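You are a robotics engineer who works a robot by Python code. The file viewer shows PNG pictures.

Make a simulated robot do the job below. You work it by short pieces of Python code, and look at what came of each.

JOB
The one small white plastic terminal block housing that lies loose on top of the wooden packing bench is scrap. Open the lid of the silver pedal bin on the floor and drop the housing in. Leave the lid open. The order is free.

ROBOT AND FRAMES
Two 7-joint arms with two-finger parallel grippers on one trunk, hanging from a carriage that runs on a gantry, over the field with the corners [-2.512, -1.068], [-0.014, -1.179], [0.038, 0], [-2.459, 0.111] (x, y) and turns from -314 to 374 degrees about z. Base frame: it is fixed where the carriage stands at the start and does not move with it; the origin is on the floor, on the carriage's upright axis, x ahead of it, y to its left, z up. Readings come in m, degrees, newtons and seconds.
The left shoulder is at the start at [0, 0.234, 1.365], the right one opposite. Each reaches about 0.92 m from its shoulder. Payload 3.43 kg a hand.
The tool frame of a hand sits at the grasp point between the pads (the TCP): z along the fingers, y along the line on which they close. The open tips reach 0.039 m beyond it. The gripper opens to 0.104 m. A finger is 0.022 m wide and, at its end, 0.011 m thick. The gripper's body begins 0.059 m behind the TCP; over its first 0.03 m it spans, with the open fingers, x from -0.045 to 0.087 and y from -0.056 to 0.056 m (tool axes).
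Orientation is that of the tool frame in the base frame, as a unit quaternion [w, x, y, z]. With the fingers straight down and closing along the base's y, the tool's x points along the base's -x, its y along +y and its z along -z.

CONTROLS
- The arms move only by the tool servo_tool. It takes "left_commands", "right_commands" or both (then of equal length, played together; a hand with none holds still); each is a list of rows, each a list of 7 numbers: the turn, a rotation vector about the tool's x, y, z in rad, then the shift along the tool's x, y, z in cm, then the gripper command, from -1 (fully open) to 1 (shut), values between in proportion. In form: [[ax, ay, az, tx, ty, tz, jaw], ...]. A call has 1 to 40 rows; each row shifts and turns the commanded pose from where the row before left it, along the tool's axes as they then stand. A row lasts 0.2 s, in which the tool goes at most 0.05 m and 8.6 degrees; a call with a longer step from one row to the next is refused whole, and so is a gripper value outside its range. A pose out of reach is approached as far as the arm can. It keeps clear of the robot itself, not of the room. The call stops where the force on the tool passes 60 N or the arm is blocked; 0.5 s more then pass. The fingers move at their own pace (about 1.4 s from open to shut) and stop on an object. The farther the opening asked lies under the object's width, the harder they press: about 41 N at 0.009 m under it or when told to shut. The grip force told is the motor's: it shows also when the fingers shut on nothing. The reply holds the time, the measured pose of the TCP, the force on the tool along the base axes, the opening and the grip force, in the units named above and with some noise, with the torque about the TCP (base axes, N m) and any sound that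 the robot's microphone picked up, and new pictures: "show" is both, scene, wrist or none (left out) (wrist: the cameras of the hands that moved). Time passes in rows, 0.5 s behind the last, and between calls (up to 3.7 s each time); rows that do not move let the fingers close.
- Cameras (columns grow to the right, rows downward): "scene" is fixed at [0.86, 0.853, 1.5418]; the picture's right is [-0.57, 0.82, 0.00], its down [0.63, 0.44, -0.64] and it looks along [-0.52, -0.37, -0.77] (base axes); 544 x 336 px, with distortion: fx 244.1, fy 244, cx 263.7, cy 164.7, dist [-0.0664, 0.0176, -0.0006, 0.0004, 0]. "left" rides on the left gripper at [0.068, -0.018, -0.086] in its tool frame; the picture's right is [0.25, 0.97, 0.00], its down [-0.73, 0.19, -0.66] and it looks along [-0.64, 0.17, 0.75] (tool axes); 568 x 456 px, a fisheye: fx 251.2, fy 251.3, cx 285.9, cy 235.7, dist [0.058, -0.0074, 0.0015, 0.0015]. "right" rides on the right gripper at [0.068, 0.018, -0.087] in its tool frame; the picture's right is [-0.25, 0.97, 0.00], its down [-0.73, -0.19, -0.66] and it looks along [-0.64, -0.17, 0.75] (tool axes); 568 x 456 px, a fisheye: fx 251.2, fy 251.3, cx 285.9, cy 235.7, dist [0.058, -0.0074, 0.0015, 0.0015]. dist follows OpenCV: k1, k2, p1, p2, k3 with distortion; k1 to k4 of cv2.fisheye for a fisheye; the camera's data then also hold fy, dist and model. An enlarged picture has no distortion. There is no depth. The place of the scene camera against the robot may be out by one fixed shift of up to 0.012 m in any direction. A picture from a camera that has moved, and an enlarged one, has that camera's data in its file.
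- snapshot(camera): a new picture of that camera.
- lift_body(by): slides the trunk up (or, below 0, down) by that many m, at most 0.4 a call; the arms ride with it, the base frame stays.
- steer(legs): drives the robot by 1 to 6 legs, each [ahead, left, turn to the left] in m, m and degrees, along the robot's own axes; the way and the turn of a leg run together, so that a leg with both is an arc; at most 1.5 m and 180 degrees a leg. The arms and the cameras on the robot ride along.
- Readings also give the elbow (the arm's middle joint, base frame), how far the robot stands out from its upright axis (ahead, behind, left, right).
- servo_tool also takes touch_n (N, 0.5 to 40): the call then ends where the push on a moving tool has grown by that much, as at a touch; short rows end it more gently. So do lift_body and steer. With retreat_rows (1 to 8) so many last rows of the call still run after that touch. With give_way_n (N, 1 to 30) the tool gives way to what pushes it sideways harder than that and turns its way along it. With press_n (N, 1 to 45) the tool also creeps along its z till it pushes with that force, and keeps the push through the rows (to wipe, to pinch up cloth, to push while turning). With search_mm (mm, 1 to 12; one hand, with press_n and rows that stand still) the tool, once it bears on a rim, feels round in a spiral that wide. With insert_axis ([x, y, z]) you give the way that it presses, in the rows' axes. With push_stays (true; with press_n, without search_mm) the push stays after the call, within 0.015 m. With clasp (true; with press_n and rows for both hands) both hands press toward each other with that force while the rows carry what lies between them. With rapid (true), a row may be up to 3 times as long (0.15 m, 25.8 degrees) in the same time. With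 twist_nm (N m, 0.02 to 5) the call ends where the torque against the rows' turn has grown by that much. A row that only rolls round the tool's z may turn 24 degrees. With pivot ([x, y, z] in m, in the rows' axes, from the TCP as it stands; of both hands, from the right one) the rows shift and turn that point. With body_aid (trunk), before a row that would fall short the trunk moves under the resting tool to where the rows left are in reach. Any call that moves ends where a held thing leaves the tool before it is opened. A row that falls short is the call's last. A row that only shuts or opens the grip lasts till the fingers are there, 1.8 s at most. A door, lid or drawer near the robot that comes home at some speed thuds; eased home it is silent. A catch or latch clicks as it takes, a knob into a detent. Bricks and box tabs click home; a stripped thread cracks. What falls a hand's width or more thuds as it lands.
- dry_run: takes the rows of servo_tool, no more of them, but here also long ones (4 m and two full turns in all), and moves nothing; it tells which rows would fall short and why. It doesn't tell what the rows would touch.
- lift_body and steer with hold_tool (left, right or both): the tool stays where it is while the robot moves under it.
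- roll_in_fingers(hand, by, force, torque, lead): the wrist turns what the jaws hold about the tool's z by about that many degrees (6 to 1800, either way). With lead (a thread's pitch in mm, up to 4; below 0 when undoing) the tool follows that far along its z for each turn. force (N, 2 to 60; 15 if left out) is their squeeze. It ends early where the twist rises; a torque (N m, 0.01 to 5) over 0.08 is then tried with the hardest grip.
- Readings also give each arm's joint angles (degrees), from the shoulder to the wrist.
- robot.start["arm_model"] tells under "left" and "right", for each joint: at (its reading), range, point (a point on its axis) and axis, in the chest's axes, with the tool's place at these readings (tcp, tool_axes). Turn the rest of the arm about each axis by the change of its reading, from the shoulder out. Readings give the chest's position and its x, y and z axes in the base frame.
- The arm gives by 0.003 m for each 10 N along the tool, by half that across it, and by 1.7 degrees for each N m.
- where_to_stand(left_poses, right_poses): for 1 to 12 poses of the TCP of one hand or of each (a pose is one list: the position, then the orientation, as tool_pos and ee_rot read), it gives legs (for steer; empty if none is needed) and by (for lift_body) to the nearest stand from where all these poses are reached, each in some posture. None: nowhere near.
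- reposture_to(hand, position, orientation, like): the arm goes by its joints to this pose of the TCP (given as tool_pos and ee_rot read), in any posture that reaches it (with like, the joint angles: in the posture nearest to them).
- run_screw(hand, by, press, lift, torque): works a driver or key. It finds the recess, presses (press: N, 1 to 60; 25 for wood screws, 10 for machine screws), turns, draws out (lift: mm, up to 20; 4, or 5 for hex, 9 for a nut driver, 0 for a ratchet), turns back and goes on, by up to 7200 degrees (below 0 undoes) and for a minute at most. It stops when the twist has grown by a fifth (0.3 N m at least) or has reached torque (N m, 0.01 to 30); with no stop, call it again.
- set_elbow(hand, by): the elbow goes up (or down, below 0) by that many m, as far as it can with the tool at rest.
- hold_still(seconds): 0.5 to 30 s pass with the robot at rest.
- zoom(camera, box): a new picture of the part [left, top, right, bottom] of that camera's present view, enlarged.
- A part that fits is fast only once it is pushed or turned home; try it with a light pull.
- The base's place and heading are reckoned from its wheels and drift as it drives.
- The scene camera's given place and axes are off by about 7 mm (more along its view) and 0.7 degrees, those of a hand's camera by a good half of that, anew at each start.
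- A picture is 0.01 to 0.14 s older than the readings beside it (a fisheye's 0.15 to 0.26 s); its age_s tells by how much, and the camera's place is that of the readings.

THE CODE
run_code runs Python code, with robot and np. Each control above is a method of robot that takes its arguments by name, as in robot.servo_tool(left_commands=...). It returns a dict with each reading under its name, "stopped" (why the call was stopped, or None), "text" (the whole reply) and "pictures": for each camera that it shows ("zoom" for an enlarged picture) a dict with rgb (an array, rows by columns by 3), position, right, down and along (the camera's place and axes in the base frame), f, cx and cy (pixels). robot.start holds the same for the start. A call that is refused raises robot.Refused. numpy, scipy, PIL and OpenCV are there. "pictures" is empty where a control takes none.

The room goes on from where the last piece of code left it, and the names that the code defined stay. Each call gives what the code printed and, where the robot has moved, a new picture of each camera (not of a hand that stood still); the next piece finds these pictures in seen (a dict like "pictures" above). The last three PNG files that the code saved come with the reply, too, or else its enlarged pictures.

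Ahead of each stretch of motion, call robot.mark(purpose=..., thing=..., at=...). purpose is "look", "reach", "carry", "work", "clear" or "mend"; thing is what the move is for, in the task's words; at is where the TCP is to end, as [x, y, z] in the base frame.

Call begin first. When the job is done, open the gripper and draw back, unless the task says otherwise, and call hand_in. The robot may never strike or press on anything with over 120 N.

Request:
begin()

```text
The code runs in /workdir/runs/start0.
time: 0.0
left_tool_pos: [0.3674, 0.3975, 1.1055]
left_ee_rot: [-0.001, 0.0, 1.0, 0.001]
left_ft_force: [0.7, -0.3, -0.1]
left_wrist_torque: [0.0, 0.0, 0.01]
left_finger_gap: 0.1039
left_grasp_force: 0.1
left_joint angles: [23.9, -38.8, 93.1, 63.7, 105.9, 163.8, 82.0]
left_elbow: [0.0458, 0.255, 1.1749]
right_tool_pos: [0.4028, 0.0031, 1.1396]
right_ee_rot: [0.001, 0.0, 1.0, 0.0]
right_ft_force: [-0.5, -0.2, 0.0]
right_wrist_torque: [-0.01, -0.01, -0.01]
right_finger_gap: 0.1041
right_grasp_force: 0.1
right_joint angles: [-30.9, -16.7, 93.8, 40.9, 105.8, 163.9, 136.7]
right_elbow: [0.1041, -0.1785, 1.2103]
trunk travel left (down, up): [-0.378, 0.262]
robot x, y, heading: [0.001, 0.0002, -0.1]
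stands out: [0.466, 0.181, 0.465, 0.338]
chest position: [0.0001, -0.0015, 1.3657]
chest axes: [[1.0, 0.0, 0.0], [0.0, 1.0, 0.0], [0.0, 0.0, 1.0]]
at 0 s; pictures: scene, right, left
```

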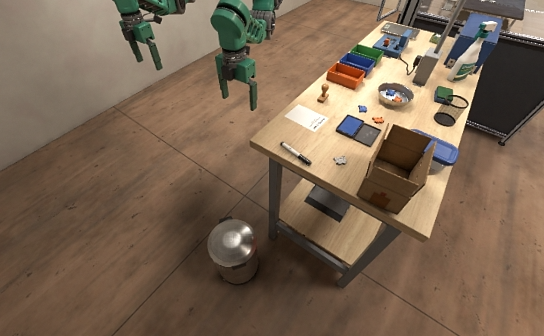

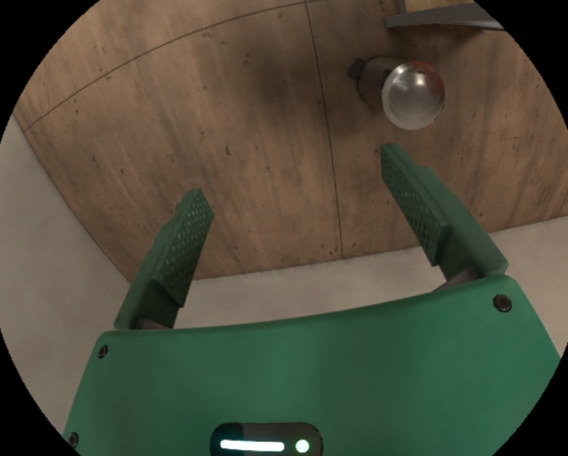

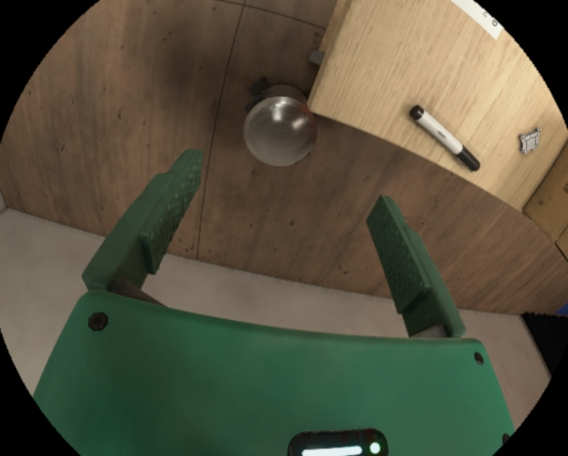

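```python
from PIL import Image
import cv2
print(robot.start.keys())
for k,v in robot.start['pictures'].items():
    print(k,{a:b for a,b in v.items() if a!='rgb'})
print(robot.start['arm_model'])
Z={}
def zoom(cam,box,name=None):
    r=robot.zoom(camera=cam,box=box)
    p=r['pictures']['zoom']
    if name:
        Z[name]=p
        Image.fromarray(p['rgb']).save(name+'.png')
    return p
p=zoom('scene',[240,10,510,250],'a')
print({a:b for a,b in p.items() if a!='rgb'},p['rgb'].shape)
p=zoom('scene',[190,200,280,295],'b')
p=zoom('scene',[315,85,415,185],'c')
```

```text
dict_keys(['stopped', 'text', 'time', 'left_tool_pos', 'left_ee_rot', 'left_ft_force', 'left_wrist_torque', 'left_finger_gap', 'left_grasp_force', 'left_joint angles', 'left_elbow', 'right_tool_pos', 'right_ee_rot', 'right_ft_force', 'right_wrist_torque', 'right_finger_gap', 'right_grasp_force', 'right_joint angles', 'right_elbow', 'trunk travel left (down, up)', 'robot x, y, heading', 'stands out', 'chest position', 'chest axes', 'pictures', 'arm_model'])
scene {'position': array([0.86  , 0.853 , 1.5418]), 'right': array([-0.5748,  0.8183,  0.    ]), 'down': array([ 0.6292,  0.442 , -0.6393]), 'along': array([-0.5231, -0.3675, -0.769 ]), 'f': 244.1, 'cx': 263.7, 'cy': 164.7, 'fy': 244.0, 'dist': array([-0.0664,  0.0176, -0.0006,  0.0004,  0.    ]), 'model': 'radial', 'age_s': 0.108}
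right {'position': array([0.3354, 0.0199, 1.2274]), 'right': array([0.2525, 0.9676, 0.0011]), 'down': array([ 0.7288, -0.1909,  0.6576]), 'along': array([ 0.6365, -0.1651, -0.7533]), 'f': 251.2, 'cx': 285.9, 'cy': 235.7, 'fy': 251.3, 'dist': array([ 0.058 , -0.0074,  0.0015,  0.0015]), 'model': 'fisheye', 'age_s': 0.239}
left {'position': array([0.2991, 0.381 , 1.1907]), 'right': array([-2.529e-01,  9.675e-01, -1.000e-04]), 'down': array([0.7297, 0.1908, 0.6566]), 'along': array([ 0.6354,  0.166 , -0.7542]), 'f': 251.2, 'cx': 285.9, 'cy': 235.7, 'fy': 251.3, 'dist': array([ 0.058 , -0.0074,  0.0015,  0.0015]), 'model': 'fisheye', 'age_s': 0.201}
{'left': {'at': [23.86, -38.78, 93.1, 63.71, 105.88, 163.8, 82.02], 'range': [[-107.0, 107.0], [-66.0, 124.0], [-26.0, 95.0], [2.0, 147.0], [-164.0, 164.0], [-164.0, 164.0], [-172.0, 172.0]], 'point': [[0.0, 0.2359, 0.1028], [0.0, 0.2359, 0.0], [-0.0926, 0.1949, -0.126], [0.0475, 0.2569, -0.1899], [0.1609, 0.3071, -0.1664], [0.3677, 0.3986, -0.046], [0.3677, 0.3986, -0.116]], 'axis': [[0.0, 0.0, 1.0], [0.4046, -0.9145, 0.0], [0.4046, -0.9145, 0.0], [0.4046, -0.9145, 0.0], [-0.8073, -0.3571, -0.4699], [-0.8575, -0.1202, 0.5002], [0.0, 0.0, 1.0]], 'slides': [False, False, False, False, False, False, False], 'tcp': [0.3677, 0.3986, -0.2605], 'tool_axes': [[-1.0, 0.0, 0.0], [0.0, 1.0, 0.0], [0.0, 0.0, -1.0]]}, 'right': {'at': [-30.87, -16.66, 93.8, 40.93, 105.84, 163.86, 136.71], 'range': [[-107.0, 107.0], [-66.0, 124.0], [-26.0, 95.0], [2.0, 147.0], [-164.0, 164.0], [-164.0, 164.0], [-172.0, 172.0]], 'point': [[0.0, -0.2359, 0.1028], [0.0, -0.2359, 0.0], [-0.0398, -0.2597, -0.1549], [0.1027, -0.1745, -0.1543], [0.2091, -0.1109, -0.1307], [0.4031, 0.005, -0.0102], [0.4031, 0.0051, -0.0802]], 'axis': [[0.0, 0.0, -1.0], [0.5131, -0.8583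, 0.0], [0.5131, -0.8583, 0.0], [0.5131, -0.8583, 0.0], [0.7573, 0.4527, 0.4706], [0.594, 0.6305, -0.4997], [0.0004, 0.0005, -1.0]], 'slides': [False, False, False, False, False, False, False], 'tcp': [0.4031, 0.0051, -0.2247], 'tool_axes': [[-1.0, 0.0002, -0.0003], [0.0002, 1.0, 0.0005], [0.0004, 0.0005, -1.0]]}}
{'position': array([0.86  , 0.853 , 1.5418]), 'right': array([-0.5748,  0.8183,  0.    ]), 'down': array([ 0.6292,  0.442 , -0.6393]), 'along': array([-0.5231, -0.3675, -0.769 ]), 'f': 318.7, 'cx': 151.0, 'cy': 214.5, 'age_s': 0.108} (333, 544, 3)
at 0 s; pictures: a.png, b.png, c.png
```

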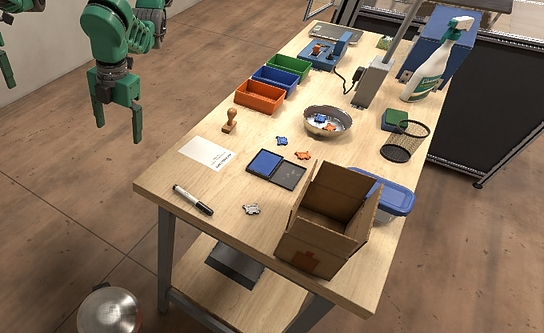

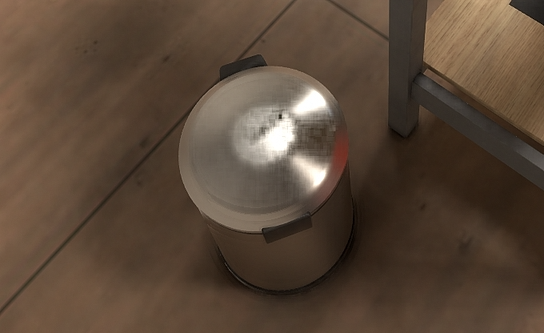

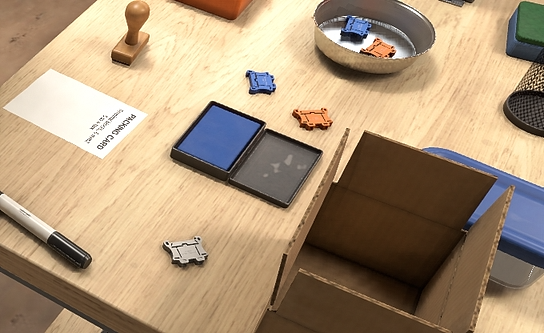

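```python
p=zoom('left',[225,65,335,175],'lb')
p=zoom('right',[335,40,455,140],'rb')
p=zoom('left',[495,105,565,175],'lh')
```

```text
at 0 s; pictures: lb.png, rb.png, lh.png
```

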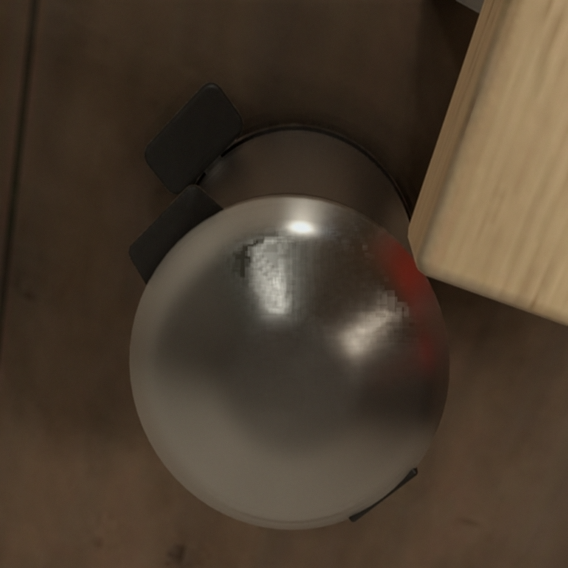

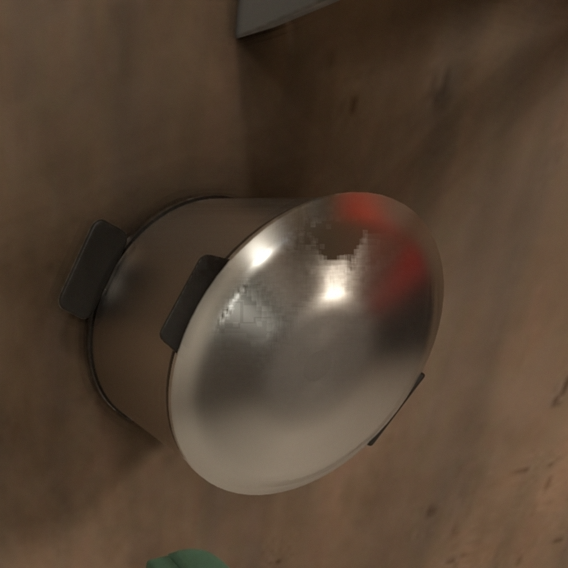

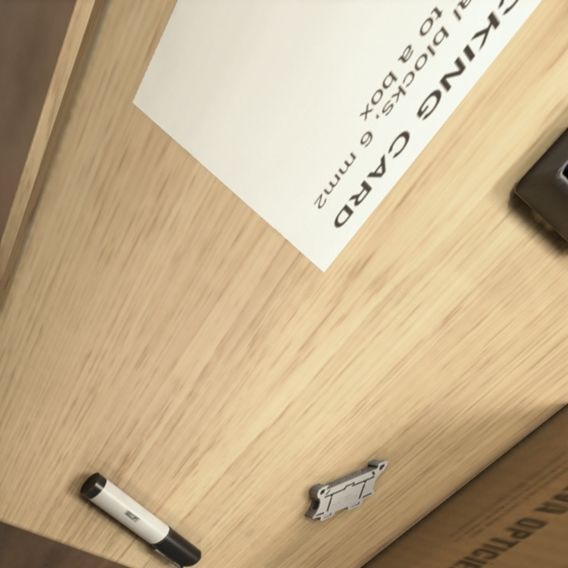

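```python
p=zoom('scene',[320,145,360,175],'sh')
p=zoom('scene',[205,210,265,270],'sb')
p=zoom('scene',[370,20,470,120],'sc')
```

```text
at 0 s; pictures: sh.png, sb.png, sc.png
```

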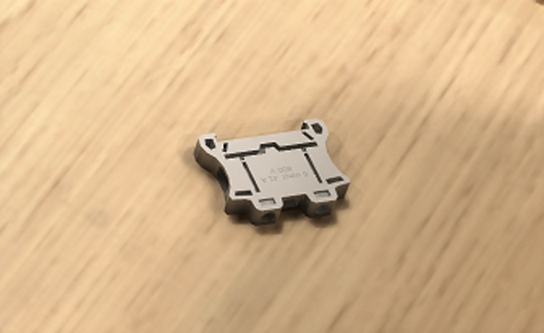

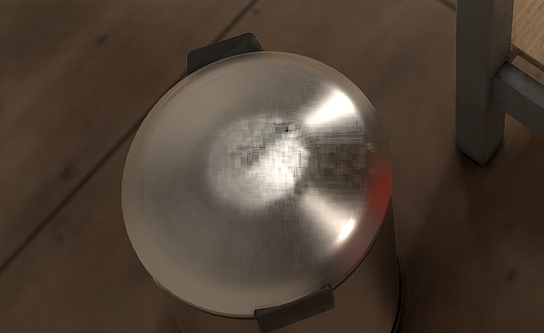

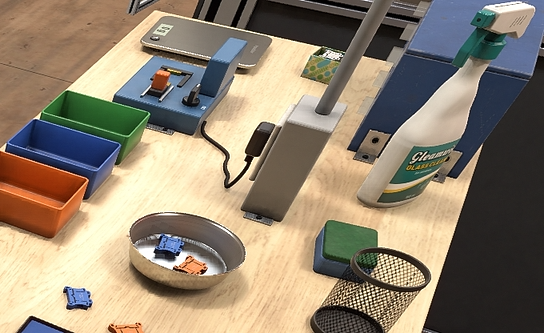

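```python
from scipy.spatial.transform import Rotation as Rot
def ray(p,u,v):
    m=p.get('model')
    K=np.array([[p['f'],0,p['cx']],[0,p.get('fy',p['f']),p['cy']],[0,0,1.]])
    pt=np.array([[[u,v]]],float)
    if m=='fisheye':
        x,y=cv2.fisheye.undistortPoints(pt,K,np.array(p['dist'],float))[0,0]
    elif m=='radial':
        x,y=cv2.undistortPoints(pt,K,np.array(p['dist'],float))[0,0]
    else:
        x,y=(u-p['cx'])/p['f'],(v-p['cy'])/p['f']
    d=np.array(p['right'])*x+np.array(p['down'])*y+np.array(p['along'])
    return np.array(p['position'],float),d/np.linalg.norm(d)
def tri(*obs):
    A=np.zeros((3,3));b=np.zeros(3);R=[ray(*o) for o in obs]
    for o,d in R:
        M=np.eye(3)-np.outer(d,d);A+=M;b+=M@o
    X=np.linalg.solve(A,b)
    return X,[float(np.round(np.linalg.norm(np.cross(X-o,d)),4)) for o,d in R]
def onz(p,u,v,z):
    o,d=ray(p,u,v);return o+d*(z-o[2])/d[2]
def proj(p,X):
    X=np.array(X,float)-p['position']
    c=np.array([X@p['right'],X@p['down'],X@p['along']])
    m=p.get('model')
    K=np.array([[p['f'],0,p['cx']],[0,p.get('fy',p['f']),p['cy']],[0,0,1.]])
    if m=='fisheye':
        return cv2.fisheye.projectPoints(c.reshape(1,1,3),np.zeros(3),np.zeros(3),K,np.array(p['dist'],float))[0][0,0]
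    if m=='radial':
        return cv2.projectPoints(c.reshape(1,1,3),np.zeros(3),np.zeros(3),K,np.array(p['dist'],float))[0][0,0]
    return np.array([p['cx']+p['f']*c[0]/c[2],p['cy']+p['f']*c[1]/c[2]])
np.set_printoptions(precision=4,suppress=True)
for k in Z: print(k,{a:b for a,b in Z[k].items() if a!='rgb'})
print('tab corner A (towards +y)',tri((Z['lb'],194,184),(Z['rb'],204,255),(Z['sb'],253,33)))
print('tab corner B',tri((Z['lb'],128,250),(Z['rb'],160,338),(Z['sb'],187,53)))
print('pedal A',tri((Z['lb'],211,82),(Z['rb'],99,219)))
print('pedal B',tri((Z['lb'],144,153),(Z['rb'],58,304)))
print('hinge A',tri((Z['lb'],416,469),(Z['rb'],423,374),(Z['sb'],332,290)))
print('hinge B',tri((Z['lb'],351,521),(Z['rb'],370,445),(Z['sb'],256,316)))
print('housing hole1',tri((Z['lh'],322,493),(Z['sh'],208,143)))
print('housing hole2',tri((Z['lh'],382,466),(Z['sh'],317,128)))
S=robot.start['pictures']
print('bench corner',tri((S['left'],310,107),(S['scene'],250,141)))
```

```text
a {'position': array([0.86  , 0.853 , 1.5418]), 'right': array([-0.5748,  0.8183,  0.    ]), 'down': array([ 0.6292,  0.442 , -0.6393]), 'along': array([-0.5231, -0.3675, -0.769 ]), 'f': 318.7, 'cx': 151.0, 'cy': 214.5, 'age_s': 0.108}
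b {'position': array([0.86  , 0.853 , 1.5418]), 'right': array([-0.5748,  0.8183,  0.    ]), 'down': array([ 0.6292,  0.442 , -0.6393]), 'along': array([-0.5231, -0.3675, -0.769 ]), 'f': 827.0, 'cx': 371.9, 'cy': -120.0, 'age_s': 0.108}
c {'position': array([0.86  , 0.853 , 1.5418]), 'right': array([-0.5748,  0.8183,  0.    ]), 'down': array([ 0.6292,  0.442 , -0.6393]), 'along': array([-0.5231, -0.3675, -0.769 ]), 'f': 789.3, 'cx': -63.1, 'cy': 265.2, 'age_s': 0.108}
lb {'position': array([0.2991, 0.381 , 1.1907]), 'right': array([-0.2529,  0.9675, -0.0001]), 'down': array([0.7297, 0.1908, 0.6566]), 'along': array([ 0.6354,  0.166 , -0.7542]), 'f': 1030.4, 'cx': 313.2, 'cy': 820.9, 'age_s': 0.201}
rb {'position': array([0.3354, 0.0199, 1.2274]), 'right': array([0.2525, 0.9676, 0.0011]), 'down': array([ 0.7288, -0.1909,  0.6576]), 'along': array([ 0.6365, -0.1651, -0.7533]), 'f': 740.4, 'cx': -152.8, 'cy': 849.1, 'age_s': 0.239}
lh {'position': array([0.2991, 0.381 , 1.1907]), 'right': array([-0.2529,  0.9675, -0.0001]), 'down': array([0.7297, 0.1908, 0.6566]), 'along': array([ 0.6354,  0.166 , -0.7542]), 'f': 309.3, 'cx': -95.4, 'cy': 663.1, 'age_s': 0.201}
sh {'position': array([0.86  , 0.853 , 1.5418]), 'right': array([-0.5748,  0.8183,  0.    ]), 'down': array([ 0.6292,  0.442 , -0.6393]), 'along': array([-0.5231, -0.3675, -0.769 ]), 'f': 2676.3, 'cx': -570.7, 'cy': 218.2, 'age_s': 0.108}
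sb {'position': array([0.86  , 0.853 , 1.5418]), 'right': array([-0.5748,  0.8183,  0.    ]), 'down': array([ 0.6292,  0.442 , -0.6393]), 'along': array([-0.5231, -0.3675, -0.769 ]), 'f': 1317.0, 'cx': 429.5, 'cy': -245.1, 'age_s': 0.108}
sc {'position': array([0.86  , 0.853 , 1.5418]), 'right': array([-0.5748,  0.8183,  0.    ]), 'down': array([ 0.6292,  0.442 , -0.6393]), 'along': array([-0.5231, -0.3675, -0.769 ]), 'f': 757.4, 'cx': -232.9, 'cy': 473.3, 'age_s': 0.108}
tab corner A (towards +y) (array([0.4516, 0.3374, 0.3424]), [0.0047, 0.005, 0.0096])
tab corner B (array([0.5063, 0.2981, 0.3437]), [0.0038, 0.0058, 0.0094])
pedal A (array([0.4288, 0.3177, 0.0301]), [0.0003, 0.0003])
pedal B (array([0.5027, 0.2652, 0.0176]), [0.0008, 0.0008])
hinge A (array([0.6064, 0.5563, 0.3451]), [0.0066, 0.0045, 0.0111])
hinge B (array([0.6624, 0.5158, 0.348 ]), [0.0071, 0.0045, 0.0114])
housing hole1 (array([0.2685, 0.732 , 0.9084]), [0.0045, 0.0045])
housing hole2 (array([0.2424, 0.7576, 0.9076]), [0.0046, 0.0046])
bench corner (array([0.352 , 0.4276, 0.8879]), [0.004, 0.004])
at 0 s; pictures: none, as the robot has not moved
```

```python
sc=S['scene']
for n,uv in dict(near=(250,141),right=(428,239),far=(387,22),box1=(358,196),box2=(397,214),marker1=(281,143),marker2=(311,164)).items():
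    print(n,onz(sc,*uv,0.9))
for uv in [(310,107),(352,0),(420,156),(520,210)]:
    print('L',uv,onz(S['left'],*uv,0.9))
for n,uv in dict(leg1=(272,240),leg2=(342,287)).items(): print(n,onz(sc,*uv,0))
p=zoom('scene',[100,0,300,125],'rob')
p=zoom('scene',[235,125,445,300],'legs')
Image.fromarray(cv2.resize(sc['rgb'],None,fx=3,fy=3,interpolation=cv2.INTER_CUBIC)).save('big.png')
```

```text
near [0.3588 0.4386 0.9   ]
right [0.3808 1.0785 0.9   ]
far [-1.1624  0.505   0.9   ]
box1 [0.3584 0.86   0.9   ]
box2 [0.3517 0.9813 0.9   ]
marker1 [0.3013 0.5386 0.9   ]
marker2 [0.3275 0.6775 0.9   ]
L (310, 107) [0.3523 0.4228 0.9   ]
L (352, 0) [0.2266 0.43   0.9   ]
L (420, 156) [0.3651 0.5804 0.9   ]
L (520, 210) [0.3747 0.8451 0.9   ]
leg1 [0.3067 0.5309 0.    ]
leg2 [0.3135 1.0324 0.    ]
at 0 s; pictures: rob.png, legs.png, big.png
```

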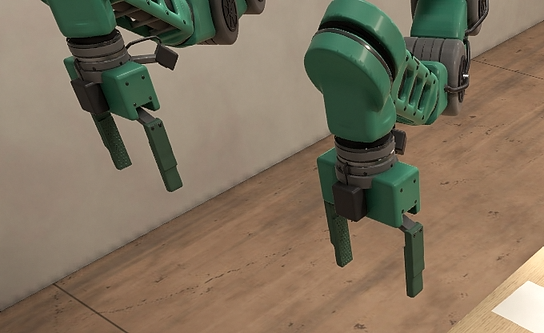

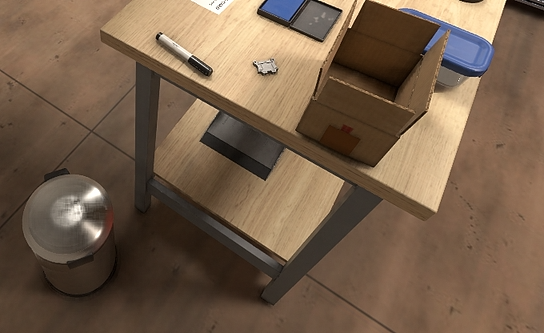

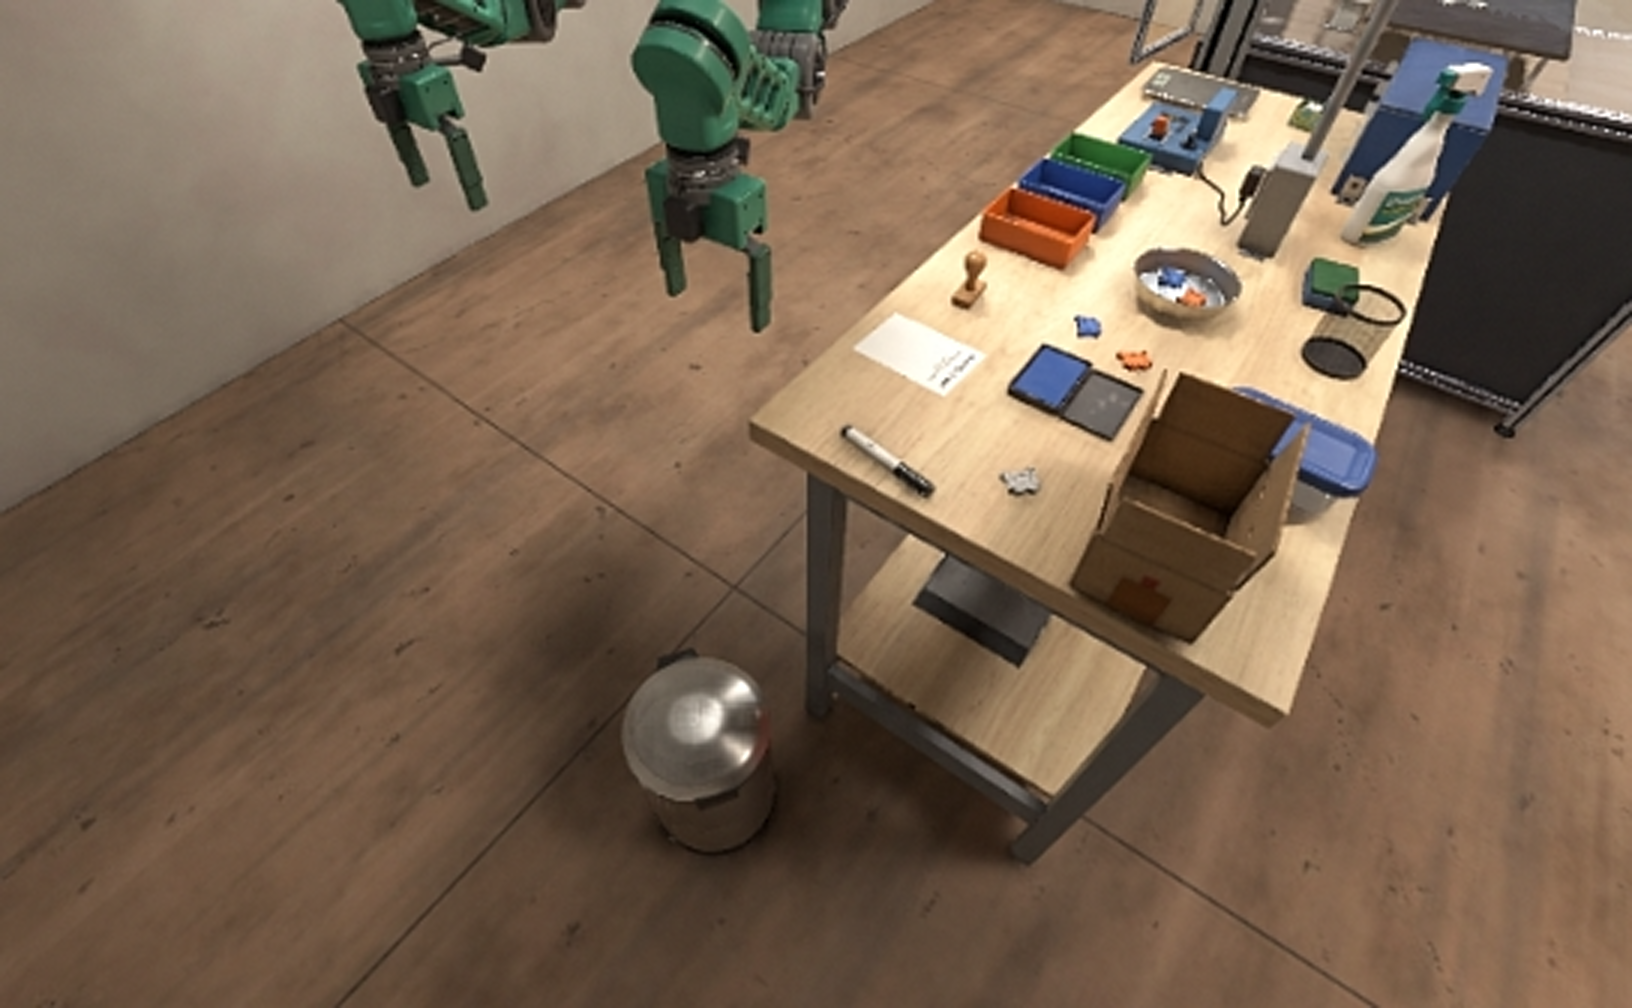

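```python
from scipy.optimize import least_squares
AM=robot.start['arm_model']
def fk(side,q):
    m=AM[side];R=np.eye(3);t=np.zeros(3);pts=[]
    for i in range(7):
        p=np.array(m['point'][i]);a=np.array(m['axis'][i]);a=a/np.linalg.norm(a)
        pts.append(R@p+t)
        Ri=Rot.from_rotvec(a*np.radians(q[i]-m['at'][i])).as_matrix()
        t=R@(p-Ri@p)+t;R=R@Ri
    return R@np.array(m['tcp'])+t,R@np.array(m['tool_axes']).T,np.array(pts)
def Rz(d): return Rot.from_euler('z',d,degrees=True).as_matrix()
def toolR(yaw,pitch=90,roll=0):
    # fingers point along azimuth yaw, pitched down by pitch; closing line horizontal for roll 0
    R0=np.array([[-1,0,0],[0,1,0],[0,0,-1.]])
    return Rz(yaw)@Rot.from_euler('y',-(90-pitch),degrees=True).as_matrix()@R0@Rz(roll)
def ik(side,stand,P,R,q0):
    x,y,h,zc=stand;C=np.array([x,y,zc]);H=Rz(h)
    Pl=H.T@(np.array(P)-C);Rl=H.T@R
    rg=np.array(AM[side]['range'])
    def f(q):
        p,r,_=fk(side,q)
        return np.r_[(p-Pl)*1000,Rot.from_matrix(Rl.T@r).as_rotvec()*300,(q-q0)*0.003]
    s=least_squares(f,np.clip(q0,rg[:,0]+.01,rg[:,1]-.01),bounds=(rg[:,0],rg[:,1]))
    p,r,pts=fk(side,s.x)
    return s.x,np.linalg.norm(s.fun[:6]),np.vstack([pts,p])@H.T+C
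def bench_d(pts):
    d=9
    for a,b in zip(pts[1:-1],pts[2:]):
        for s in np.linspace(0,1,12):
            p=a+(b-a)*s
            e=np.array([max(p[0]-0.36,0),max(0.42-p[1],0),max(p[2]-0.9,0.85-p[2],0)])
            d=min(d,np.linalg.norm(e))
    return d
Hh=np.array([0.634,0.536,0.338]);fd=np.array([-0.58,-0.815,0]);fd/=np.linalg.norm(fd);up=np.array([0,0,1.])
yawb=np.degrees(np.arctan2(-fd[1],-fd[0]));print(yawb)
def lidpose(th,pitch,r=0.257,e=0.03):
    P=Hh+r*(fd*np.cos(np.radians(th))+up*np.sin(np.radians(th)))
    R=toolR(yawb,pitch);return P-R[:,2]*e,R
for stand in [(0.03,-0.03,-50,1.10),(0.03,-0.02,-45,1.08),(0.03,-0.05,-35,1.05)]:
    print(stand)
    q=np.array(AM['left']['at']);q[0]=70
    for P,R in [((0.5,0.3,0.8),toolR(yawb)),((0.48,0.3,0.6),toolR(yawb,85))]+[lidpose(t,p) for t,p in [(0,75),(20,76),(40,78),(60,80),(80,82),(95,84),(110,85)]]:
        q,e,pts=ik('left',stand,P,R,q)
        print(np.round(P,3),np.round(q),round(e,1),'bench',round(bench_d(pts),3))
```

```text
54.56219853832063
(0.03, -0.03, -50, 1.1)
[0.5 0.3 0.8] [ 82. -49.  78.  89. 106. 164. 129.] 0.0 bench 0.184
[0.48 0.3  0.6 ] [ 82. -47.  49.  91. 144. 108. 168.] 0.0 bench 0.177
[0.48  0.32  0.367] [ 91.  -7. -13.  86. 164.  63. 172.] 41.0 bench 0.28
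[0.49  0.333 0.455] [ 88. -10. -13. 102. 156.  79. 172.] 22.2 bench 0.227
[0.516 0.371 0.533] [ 87.  -7.  -9. 106. 148.  95. 169.] 0.0 bench 0.183
[0.556 0.427 0.59 ] [ 90.   4.  -5. 100. 142. 109. 159.] 0.0 bench 0.147
[0.606 0.496 0.621] [ 93.  21.  -5.  85. 141. 113. 155.] 0.0 bench 0.129
[0.645 0.552 0.624] [ 94.  38.  -8.  64. 145. 107. 156.] 0.0 bench 0.112
[0.683 0.605 0.609] [ 95.  67. -13.  19. 157.  79. 167.] 6.5 bench 0.115
(0.03, -0.02, -45, 1.08)
[0.5 0.3 0.8] [ 72. -54.  87.  85. 106. 164. 133.] 0.0 bench 0.183
[0.48 0.3  0.6 ] [ 72. -50.  55.  90. 142. 110. 172.] 0.0 bench 0.175
[0.48  0.32  0.367] [ 83.  -9. -13.  91. 164.  67. 172.] 52.9 bench 0.276
[0.49  0.333 0.455] [ 80. -11. -13. 107. 154.  84. 172.] 33.5 bench 0.218
[0.516 0.371 0.533] [ 78.  -7.  -9. 110. 145. 100. 172.] 0.0 bench 0.181
[0.556 0.427 0.59 ] [ 81.   4.  -5. 104. 139. 114. 160.] 0.0 bench 0.144
[0.606 0.496 0.621] [ 85.  20.  -5.  89. 138. 118. 155.] 0.0 bench 0.125
[0.645 0.552 0.624] [ 87.  36.  -8.  70. 142. 112. 156.] 0.0 bench 0.105
[0.683 0.605 0.609] [ 88.  60. -13.  35. 152.  92. 165.] 0.0 bench 0.089
(0.03, -0.05, -35, 1.05)
[0.5 0.3 0.8] [ 60. -49.  95.  74. 106. 164. 135.] 7.8 bench 0.179
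[0.48 0.3  0.6 ] [ 60. -49.  65.  82. 140. 115. 171.] 0.0 bench 0.174
[0.48  0.32  0.367] [ 70.  -6. -13.  93. 162.  73. 172.] 56.4 bench 0.28
[0.49  0.333 0.455] [ 67.  -7. -13. 108. 150.  92. 172.] 33.0 bench 0.22
[0.516 0.371 0.533] [ 65.  -2.  -9. 110. 141. 106. 170.] 0.0 bench 0.182
[0.556 0.427 0.59 ] [ 69.  10.  -6. 102. 136. 120. 159.] 0.0 bench 0.145
[0.606 0.496 0.621] [ 73.  27.  -7.  86. 136. 122. 154.] 0.0 bench 0.124
[0.645 0.552 0.624] [ 75.  43. -10.  65. 141. 114. 157.] 0.0 bench 0.099
[0.683 0.605 0.609] [ 76.  71. -13.  19. 154.  85. 169.] 5.9 bench 0.085
at 0 s; pictures: none, as the robot has not moved
```

```python
def sim(stand,poses,q,n=4,show=True):
    P0,R0=None,None
    for P,R in poses:
        P=np.array(P,float)
        if P0 is None:
            q,e,pts=ik('right',stand,P,R,q);bd=bench_d(pts)
        else:
            rv=Rot.from_matrix(R0.T@R).as_rotvec();bd=9;e=0
            for s in np.linspace(0,1,n+1)[1:]:
                q,e1,pts=ik('right',stand,P0+(P-P0)*s,R0@Rot.from_rotvec(rv*s).as_matrix(),q);bd=min(bd,bench_d(pts));e=max(e,e1)
        P0,R0=P,R
        if show: print(np.round(P,3),np.round(q),round(e,1),'bench',round(bd,3))
    return q
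def lidpose(th,pitch,roll,r=0.249,e=0.039,yaw=None):
    P=Hh+r*(fd*np.cos(np.radians(th))+up*np.sin(np.radians(th)))
    R=toolR(yawb if yaw is None else yaw,pitch,roll);return P-R[:,2]*e,R
for stand in [(0.03,-0.005,112,1.0)]:
  for roll in (90,-90):
    print(stand,roll)
    q=np.array(AM['right']['at']);q[0]=90
    sim(stand,[((0.51,0.19,0.58),toolR(yawb)),((0.46,0.26,0.45),toolR(yawb,50,roll*.6)),lidpose(0,10,roll,r=0.30)]+[lidpose(t,p,roll) for t,p in [(0,10),(20,20),(40,40),(60,60),(80,80),(95,92),(110,100)]],q)
```

```text
(0.03, -0.005, 112, 1.0) 90
[0.51 0.19 0.58] [ 90. -65.  70.  94. 138. 123. 105.] 0.0 bench 0.277
[0.46 0.26 0.45] [ 86. -28. -13. 134. 164.  88. 172.] 119.5 bench 0.285
[0.438 0.26  0.345] [107. -22. -13. 128. 164. 114. 172.] 374.8 bench 0.31
[0.467 0.302 0.345] [103. -16. -13. 126. 164. 115. 172.] 379.6 bench 0.34
[0.477 0.316 0.437] [102. -16. -13. 134. 164. 121. 172.] 360.4 bench 0.338
[0.506 0.356 0.523] [ 99. -11. -13. 136. 164. 126. 172.] 277.5 bench 0.32
[0.551 0.419 0.587] [ 74.  13. -13. 128. 115. 164. 172.] 197.6 bench 0.201
[0.605 0.495 0.622] [ 68.  31. -13. 102. 107. 164. 172.] 136.6 bench 0.181
[0.647 0.555 0.625] [ 65.  47. -13.  78. 104. 164. 172.] 107.0 bench 0.165
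[0.687 0.611 0.61 ] [ 64.  56. -13.  62. 102. 164. 172.] 141.5 bench 0.147
(0.03, -0.005, 112, 1.0) -90
[0.51 0.19 0.58] [ 90. -65.  70.  94. 138. 123. 105.] 0.0 bench 0.277
[0.46 0.26 0.45] [ 64. -41. -13. 129. 164.  42. 114.] 47.0 bench 0.273
[0.438 0.26  0.345] [107. -19. -23.  80. 137. -68. 142.] 37.5 bench 0.34
[0.467 0.302 0.345] [ 86. -15. -22.  78. 153. -54. 130.] 0.0 bench 0.343
[0.477 0.316 0.437] [ 81. -31. -18. 110. 115. -27. 158.] 0.0 bench 0.349
[0.506 0.356 0.523] [ 65. -29. -26. 123.  96.  -4. 172.] 111.8 bench 0.351
[0.551 0.419 0.587] [ 66.  -5.  -9. 126. 155.  98.  52.] 145.1 bench 0.174
[0.605 0.495 0.622] [ 63.  24.  -7.  98. 132. 132.  36.] 0.0 bench 0.166
[0.647 0.555 0.625] [ 62.  49. -11.  66. 130. 134.  36.] 0.0 bench 0.148
[0.687 0.611 0.61 ] [ 62.  76. -13.  19. 145. 107.  52.] 31.5 bench 0.129
at 0 s; pictures: none, as the robot has not moved
```

```python
def rotm(a,deg):
    a=np.array(a,float);return Rot.from_rotvec(a/np.linalg.norm(a)*np.radians(deg)).as_matrix()
def wrap(a): return (np.array(a)+180)%360-180
def arm_ik(side,stand,P,R,j3):
    m=AM[side];x,y,h,zc=stand;H=Rz(h);C=np.array([x,y,zc])
    Pl=H.T@(np.array(P)-C);Rl=H.T@R;W=Pl-Rl[:,2]*0.2145
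    sh=np.array(m['point'][1]);az=np.degrees(np.arctan2(*(W-sh)[[1,0]]));s=1 if side=='left' else -1
    def f(v): return fk(side,[s*az,v[0],j3,v[1],0,0,0])[2][5]-W
    r=least_squares(f,[-10,80]);
    if np.linalg.norm(r.fun)>2e-3: return None
    q=[s*az,r.x[0],j3,r.x[1]];out=[]
    Rf=fk(side,q+m['at'][4:])[1]@np.array(m['tool_axes'])
    a5,a6,a7=[Rf@np.array(m['axis'][i]) for i in (4,5,6)];a5/=np.linalg.norm(a5);a6/=np.linalg.norm(a6);a7/=np.linalg.norm(a7)
    z0=Rf@np.array(m['tool_axes'][2]);x0=Rf@np.array(m['tool_axes'][0])
    fwd=a5*(-s);b=np.arccos(np.clip(fwd@Rl[:,2],-1,1));v=np.sin(b/2)/np.sin(np.pi/3)
    if v>1: return None
    for sg in (1,-1):
        q6=sg*np.degrees(2*np.arcsin(v));R6=rotm(a6,q6-m['at'][5]);z1=R6@z0
        pp=lambda u,a:u-a*(a@u)
        u1,u2=pp(z1,a5),pp(Rl[:,2],a5);d5=np.degrees(np.arctan2(np.cross(u1,u2)@a5,u1@u2))
        Rr=rotm(a5,d5)@R6;x1=Rr@x0;d7=np.degrees(np.arctan2(np.cross(x1,Rl[:,0])@(Rr@a7),x1@Rl[:,0]))
        out.append(np.r_[q,wrap(m['at'][4]+d5),q6,wrap(m['at'][6]+d7)])
    return out
for side,stand in [('right',(0.03,-0.005,112,1.0)),('left',(0.03,-0.02,-50,1.0))]:
  for yaw in (yawb,yawb+25):
    print(side,yaw)
    for t,p in [(0,10),(10,15),(20,20),(30,30),(40,40),(50,50),(60,60),(80,80),(95,88),(105,90)]:
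        s=''
        for j3 in (20,60):
            o=arm_ik(side,stand,*lidpose(t,p,-90,yaw=yaw),j3)
            s+=' | '+('None' if o is None else str(np.round(o[0]).astype(int))+str(np.round(o[1][4:]).astype(int)))
        print(t,s)
```

```text
right 54.56219853832063
0  | [ 86 -35  20  53 -55  56 -81][155 -56 129] | [ 86 -42  60   8 -53  68 -94][165 -68 123]
10  | [ 84 -44  20  74 -60  40 -64][141 -40 137] | [ 84 -60  60  40 -54  47 -76][151 -47 129]
20  | [ 81 -50  20  89 -74  27 -40][120 -27 154] | [ 81 -69  60  60 -61  32 -57][135 -32 140]
30  | [  76  -52   20  104 -135   23   25][  57  -23 -143] | [  76  -74   60   78 -113   19    5][  77  -19 -166]
40  | [  71  -47   20  112 -174   44   55][  29  -44 -102] | [  71  -71   60   88 -167   35   53][  31  -35 -109]
50  | [ 68 -36  20 115 169  70  58][ 27 -70 -83] | [ 68 -60  60  90 173  60  60][ 25 -60 -88]
60  | [ 66 -21  20 110 156  95  53][ 33 -95 -70] | [ 66 -44  60  85 160  85  57][ 29 -85 -74]
80  | [ 63  11  20  82 135 129  38][  47 -129  -49] | [ 63  -7  60  51 142 116  45][  40 -116  -57]
95  | [ 62  31  20  53 135 127  40][  45 -127  -50] | [ 62  24  60   7 146 108  51][  35 -108  -60]
105  | [ 62  47  20  25 144 112  49][  36 -112  -58] | None
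right 79.56219853832063
0  | [ 111  -22   20   44 -114   89  -73][118 -89 159] | None
10  | [ 109  -32   20   67 -118   83  -57][109 -83 171] | [ 109  -46   60   31 -115   83  -67][113 -83 161]
20  | [ 104  -38   20   82 -123   78  -42][ 100  -78 -178] | [ 104  -56   60   52 -119   76  -50][104 -76 173]
30  | [  97  -41   20   97 -137   72  -19][  83  -72 -159] | [  97  -62   60   70 -132   68  -26][  86  -68 -169]
40  | [  88  -38   20  107 -156   75    2][  66  -75 -136] | [  88  -60   60   81 -151   68   -3][  67  -68 -145]
50  | [  80  -29   20  109 -176   87   15][  55  -87 -114] | [  80  -52   60   84 -171   78   14][  54  -78 -122]
60  | [ 74 -17  20 106 167 104  18][  52 -104  -96] | [ 74 -39  60  80 172  94  20][  48  -94 -103]
80  | [ 65  12  20  80 138 131  11][  53 -131  -74] | [ 65  -5  60  49 146 118  18][  45 -118  -82]
95  | [ 63  31  20  52 136 127  15][  46 -127  -75] | [ 63  24  60   6 147 108  25][  35 -108  -86]
105  | [ 62  47  20  25 144 112  24][  36 -112  -83] | None
left 54.56219853832063
0  | [ 49 -31  20  51  49  71  33][ -92  -71 -107] | [ 49 -37  60   3  40  78  45][-96 -78 -91]
10  | [ 52 -41  20  72  61  60  22][ -86  -60 -125] | [ 52 -56  60  38  54  63  32][ -92  -63 -114]
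20  | [ 57 -47  20  87  75  51   9][ -78  -51 -144] | [ 57 -66  60  58  67  52  20][ -86  -52 -133]
30  | [ 66 -50  20 102 106  43 -23][-52 -43 180] | [ 66 -71  60  76  97  40  -9][ -62  -40 -169]
40  | [ 74 -46  20 112 133  52 -59][-19 -52 149] | [ 74 -69  60  87 130  45 -49][-27 -45 154]
50  | [ 81 -36  20 115 143  73 -84][  3 -73 137] | [ 81 -60  60  90 144  64 -78][ -1 -64 137]
60  | [  86  -22   20  110  141   96 -101][ 20 -96 137] | [ 86 -45  60  86 145  86 -96][ 15 -86 134]
80  | [  92   10   20   84  131  130 -125][  45 -130  149] | [  92   -8   60   54  138  118 -117][  37 -118  142]
95  | [  94   29   20   56  133  129 -126][  46 -129  147] | [  94   20   60   14  143  111 -116][  36 -111  137]
105  | [  95   43   20   32  141  116 -119][  39 -116  138] | None
left 79.56219853832063
0  | [ 39 -14  20  37  66 100  17][ -52 -100 -102] | None
10  | [ 41 -26  20  62  72  96   4][ -49  -96 -118] | [ 41 -38  60  24  72  94  15][ -52  -94 -109]
20  | [ 45 -32  20  78  79  92  -6][ -46  -92 -131] | [ 45 -49  60  47  78  89   3][ -49  -89 -124]
30  | [ 53 -36  20  94  93  86 -21][ -37  -86 -151] | [ 53 -56  60  66  92  82 -12][ -41  -82 -145]
40  | [ 62 -34  20 104 107  87 -40][ -23  -87 -169] | [ 62 -56  60  78 107  80 -31][ -27  -80 -165]
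50  | [ 71 -27  20 107 117  95 -60][ -5 -95 177] | [ 71 -49  60  82 120  86 -52][-10 -86 179]
60  | [ 79 -16  20 105 122 108 -77][  12 -108  172] | [ 79 -38  60  79 127  98 -70][  7 -98 170]
80  | [  90   11   20   82  125  133 -101][  42 -133  176] | [ 90  -6  60  51 133 120 -92][  34 -120  169]
95  | [  94   29   20   55  132  129 -101][  45 -129  172] | [ 94  20  60  13 143 111 -90][  35 -111  162]
105  | [ 95  43  20  32 141 116 -94][  39 -116  163] | None
at 0 s; pictures: none, as the robot has not moved
```

```python
robot.mark(purpose='reach',thing='lid of the silver pedal bin',at=[0.46,0.295,0.345])
r=robot.steer(legs=[[0.04,-0.018,-50]]);print(r['text'])
mid=r['pictures']
if not r['stopped']:
    r=robot.lift_body(by=-0.35);print(r['text'])
```

```text
time: 2.8
left_tool_pos: [0.5675, -0.0623, 1.1053]
left_ee_rot: [0.001, 0.425, 0.905, -0.001]
left_ft_force: [-0.1, -0.1, -0.5]
left_wrist_torque: [-0.05, 0.04, 0.01]
left_finger_gap: 0.1039
left_grasp_force: 0.0
left_joint angles: [23.9, -38.8, 93.1, 63.7, 105.9, 163.8, 82.0]
left_elbow: [0.2566, 0.0949, 1.1763]
right_tool_pos: [0.2891, -0.3407, 1.14]
right_ee_rot: [0.001, 0.426, 0.905, 0.001]
right_ft_force: [-0.1, 0.5, -0.1]
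right_wrist_torque: [-0.01, 0.02, 0.02]
right_finger_gap: 0.1041
right_grasp_force: 0.2
right_joint angles: [-30.9, -16.7, 93.8, 41.0, 105.9, 163.9, 136.7]
right_elbow: [-0.0423, -0.2252, 1.211]
trunk travel left (down, up): [-0.378, 0.262]
robot x, y, heading: [0.0247, -0.0306, -50.2]
stands out: [0.466, 0.181, 0.465, 0.337]
chest position: [0.0263, -0.0324, 1.3657]
chest axes: [[0.6375, -0.7704, -0.0001], [0.7704, 0.6375, 0.0002], [-0.0001, -0.0002, 1.0]]
time: 7.7
left_tool_pos: [0.5678, -0.0622, 0.7537]
left_ee_rot: [0.001, 0.425, 0.905, -0.001]
left_ft_force: [0.7, 0.2, -1.2]
left_wrist_torque: [-0.01, 0.01, 0.0]
left_finger_gap: 0.1039
left_grasp_force: 0.0
left_joint angles: [23.9, -37.6, 90.0, 65.8, 105.1, 164.6, 81.2]
left_elbow: [0.2566, 0.0926, 0.8263]
right_tool_pos: [0.2887, -0.3412, 0.7905]
right_ee_rot: [0.0, 0.426, 0.905, 0.0]
right_ft_force: [-0.2, 0.6, -0.1]
right_wrist_torque: [-0.02, 0.03, 0.02]
right_finger_gap: 0.1041
right_grasp_force: 0.0
right_joint angles: [-30.9, -16.4, 91.0, 43.7, 105.0, 164.8, 135.8]
right_elbow: [-0.0402, -0.2228, 0.8606]
trunk travel left (down, up): [-0.028, 0.612]
robot x, y, heading: [0.0247, -0.0307, -50.2]
stands out: [0.466, 0.178, 0.465, 0.337]
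chest position: [0.0283, -0.0326, 1.0209]
chest axes: [[0.6372, -0.7707, 0.0], [0.7707, 0.6372, 0.0], [0.0, 0.0, 1.0]]
at 8 s; pictures: scene, right, left
```

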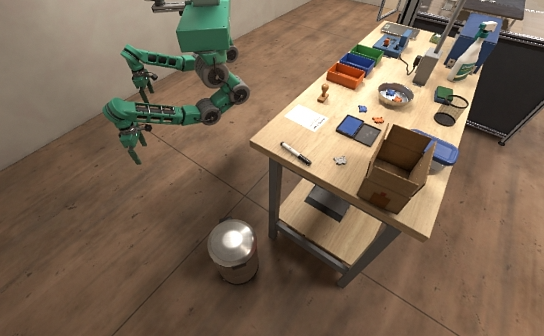

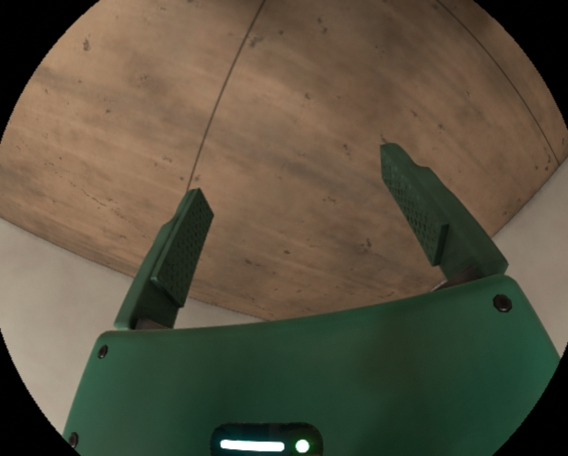

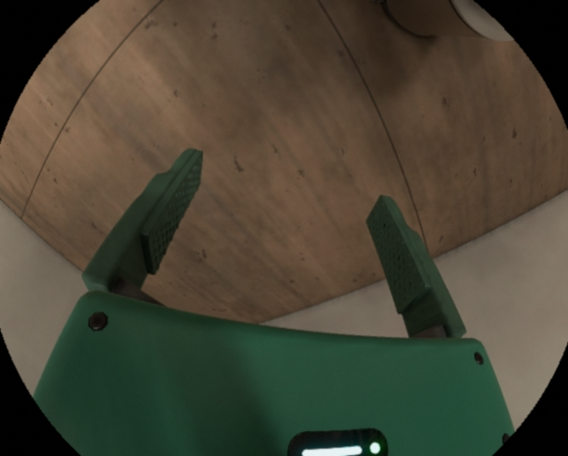

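```python
def q2R(q): return Rot.from_quat([q[1],q[2],q[3],q[0]]).as_matrix()
def R2q(R):
    x,y,z,w=Rot.from_matrix(R).as_quat();return [w,x,y,z]
def cur(r): return np.array(r['left_tool_pos']),q2R(r['left_ee_rot'])
def standof(r):
    c=r['chest position'];a=r['chest axes'][0];print('axes',r['chest axes'])
    return (c[0],c[1],r['robot x, y, heading'][2],c[2])
def rows_from(P0,R0,poses,jaws):
    rows=[]
    if np.isscalar(jaws): jaws=[jaws]*len(poses)
    for (P,R),j in zip(poses,jaws):
        rv=Rot.from_matrix(R0.T@R).as_rotvec();t=R0.T@(np.array(P)-P0)*100
        rows.append([*map(float,rv),*map(float,t),float(j)]);P0,R0=np.array(P),R
    return rows
def jaw(gap): return float(np.clip(1-2*gap/0.104,-1,1))
def fkw(stand,q):
    p,R,pts=fk('left',q);H=Rz(stand[2]);C=np.array([stand[0],stand[1],stand[3]])
    return H@p+C,H@R,np.vstack([pts,p])@H.T+C
st=standof(r);q0=np.array(r['left_joint angles']);P0,R0=cur(r)
print(fkw(st,q0)[0],P0)
Rg=toolR(yawb,14,-90)
tabedge=np.array([0.479,0.318,0.338])
Pg=tabedge+fd*0.115+up*0.05
print(Pg)
q1=arm_ik('left',st,Pg,Rg,30)[0];print(q1)
N=30
path=[fkw(st,q0+(q1-q0)*s) for s in np.linspace(0,1,N+1)]
for i in range(0,N+1,3):
    print(path[i][0],path[i][1][:,2],path[i][2][5], round(np.degrees(np.linalg.norm(Rot.from_matrix(path[max(i-1,0)][1].T@path[i][1]).as_rotvec())),1))
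```

```text
axes [[0.6372, -0.7707, 0.0], [0.7707, 0.6372, 0.0], [0.0, 0.0, 1.0]]
[ 0.57   -0.0596  0.7543] [ 0.5678 -0.0622  0.7537]
[0.4123 0.2243 0.388 ]
[ 12.4081 -45.7712  30.      58.4302  71.5239  97.5916  17.0387]
[ 0.57   -0.0596  0.7543] [-0.0001  0.0004 -1.    ] [ 0.57   -0.0597  0.9688] 0.0
[ 0.5656 -0.0304  0.6946] [-0.0241  0.1806 -0.9833] [ 0.5707 -0.0692  0.9055] 4.9
[0.5564 0.0012 0.6414] [-0.0352  0.3542 -0.9345] [ 0.5639 -0.0747  0.8418] 5.2
[0.5438 0.0341 0.5948] [-0.0278  0.5134 -0.8577] [ 0.5498 -0.076   0.7788] 5.4
[0.5292 0.067  0.5545] [ 0.0021  0.6506 -0.7594] [ 0.5287 -0.0725  0.7174] 5.6
[0.5132 0.0988 0.5198] [ 0.0559  0.7594 -0.6483] [ 0.5012 -0.0641  0.6588] 5.8
[0.4963 0.1285 0.4894] [ 0.1326  0.8349 -0.5342] [ 0.4678 -0.0505  0.604 ] 5.9
[0.4784 0.1558 0.4621] [ 0.2286  0.8746 -0.4275] [ 0.4294 -0.0318  0.5538] 6.1
[0.459  0.1806 0.4367] [ 0.3378  0.8784 -0.338 ] [ 0.3866 -0.0078  0.5092] 6.2
[0.4374 0.2032 0.4122] [ 0.4522  0.8487 -0.2742] [0.3404 0.0211 0.471 ] 6.3
[0.4124 0.2243 0.388 ] [ 0.5627  0.7904 -0.242 ] [0.2917 0.0547 0.4399] 6.4
at 8 s; pictures: none, as the robot has not moved
```

```python
N=26
ss=np.linspace(0,1,N+1)[1:]
off=P0-fkw(st,q0)[0]
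poses=[(fkw(st,q0+(q1-q0)*s)[0]+off*(1-s),fkw(st,q0+(q1-q0)*s)[1]) for s in ss]
rows=rows_from(P0,R0,poses,[jaw(0.104-0.05*s) for s in ss])
d=robot.dry_run(left_commands=rows);print(d)
```

```text
{'stopped': None, 'text': 'every row is in reach', 'every row is in reach': '', 'pictures': {}}
at 8 s; pictures: scene
```

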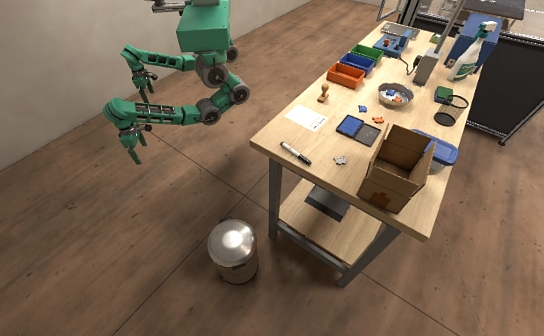

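```python
robot.mark(purpose='reach',thing='lid of the silver pedal bin',at=[float(x) for x in Pg])
r=robot.servo_tool(left_commands=rows);print(r['text'])
P,R=cur(r);print(P-Pg,np.degrees(Rot.from_matrix(Rg.T@R).as_rotvec()))
```

```text
time: 13.5
left_tool_pos: [0.4153, 0.2261, 0.3921]
left_ee_rot: [-0.587, 0.75, -0.242, 0.187]
left_ft_force: [0.2, 0.2, -0.7]
left_wrist_torque: [-0.02, 0.02, 0.02]
left_finger_gap: 0.0535
left_grasp_force: 0.1
left_joint angles: [15.2, -53.3, 55.1, 34.3, 69.9, 94.1, 24.6]
left_elbow: [0.1394, 0.1693, 0.7723]
right_tool_pos: [0.2881, -0.341, 0.79]
right_ee_rot: [0.0, 0.426, 0.905, 0.0]
right_ft_force: [0.3, -0.6, 0.3]
right_wrist_torque: [-0.02, 0.03, 0.01]
right_finger_gap: 0.1041
right_grasp_force: 0.0
right_joint angles: [-30.9, -16.5, 89.6, 45.1, 105.5, 164.2, 136.4]
right_elbow: [-0.0419, -0.222, 0.8599]
left joints allow a turn about the tool's z of: [200.0, -150.0]
trunk travel left (down, up): [-0.028, 0.612]
robot x, y, heading: [0.0247, -0.0307, -50.2]
stands out: [0.467, 0.209, 0.505, 0.337]
chest position: [0.0263, -0.0344, 1.0278]
chest axes: [[0.6372, -0.7707, 0.0004], [0.7707, 0.6372, 0.0001], [-0.0004, 0.0002, 1.0]]
[0.003  0.0018 0.0041] [0.0322 0.1121 0.2408]
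at 14 s; pictures: scene, left
```

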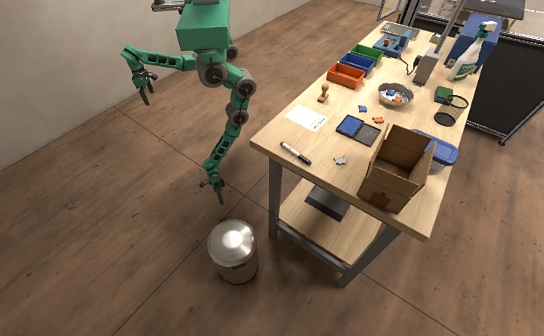

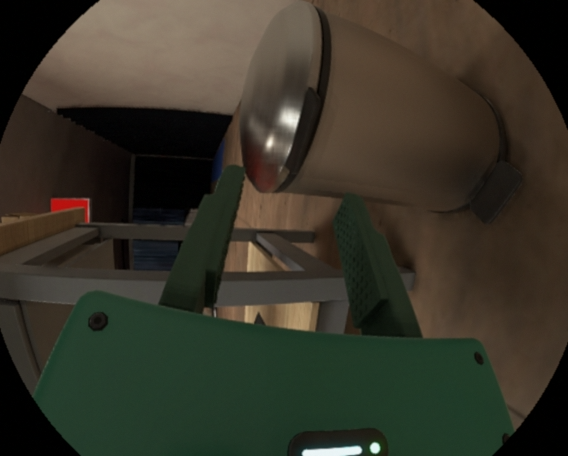

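```python
s=robot.snapshot(camera='left');print(s['text']);L1=s['pictures']['left']
p=zoom('left',[250,75,360,195],'t1')
p=zoom('left',[220,0,420,210],'t2')
def bright(name,g=0.55,k=1):
    im=(255*(Z[name]['rgb']/255.)**g).astype(np.uint8)
    if k!=1: im=cv2.resize(im,None,fx=k,fy=k,interpolation=cv2.INTER_CUBIC)
    Image.fromarray(im).save(name+'.png')
bright('t1',k=2);bright('t2',k=2)
for k in ('t1','t2'): print({a:b for a,b in Z[k].items() if a!='rgb'},Z[k]['rgb'].shape)
```

```text
taken
{'position': array([0.4247, 0.1205, 0.4292]), 'right': array([ 0.0671, -0.3356, -0.9396]), 'down': array([-0.9909, -0.1325, -0.0235]), 'along': array([-0.1166,  0.9326, -0.3414]), 'f': 977.7, 'cx': 195.7, 'cy': 727.4, 'age_s': 0.204} (568, 568, 3)
{'position': array([0.4247, 0.1205, 0.4292]), 'right': array([ 0.0671, -0.3356, -0.9396]), 'down': array([-0.9909, -0.1325, -0.0235]), 'along': array([-0.1166,  0.9326, -0.3414]), 'f': 431.0, 'cx': 187.4, 'cy': 612.4, 'age_s': 0.204} (568, 568, 3)
at 14 s; pictures: t1.png, t2.png
```

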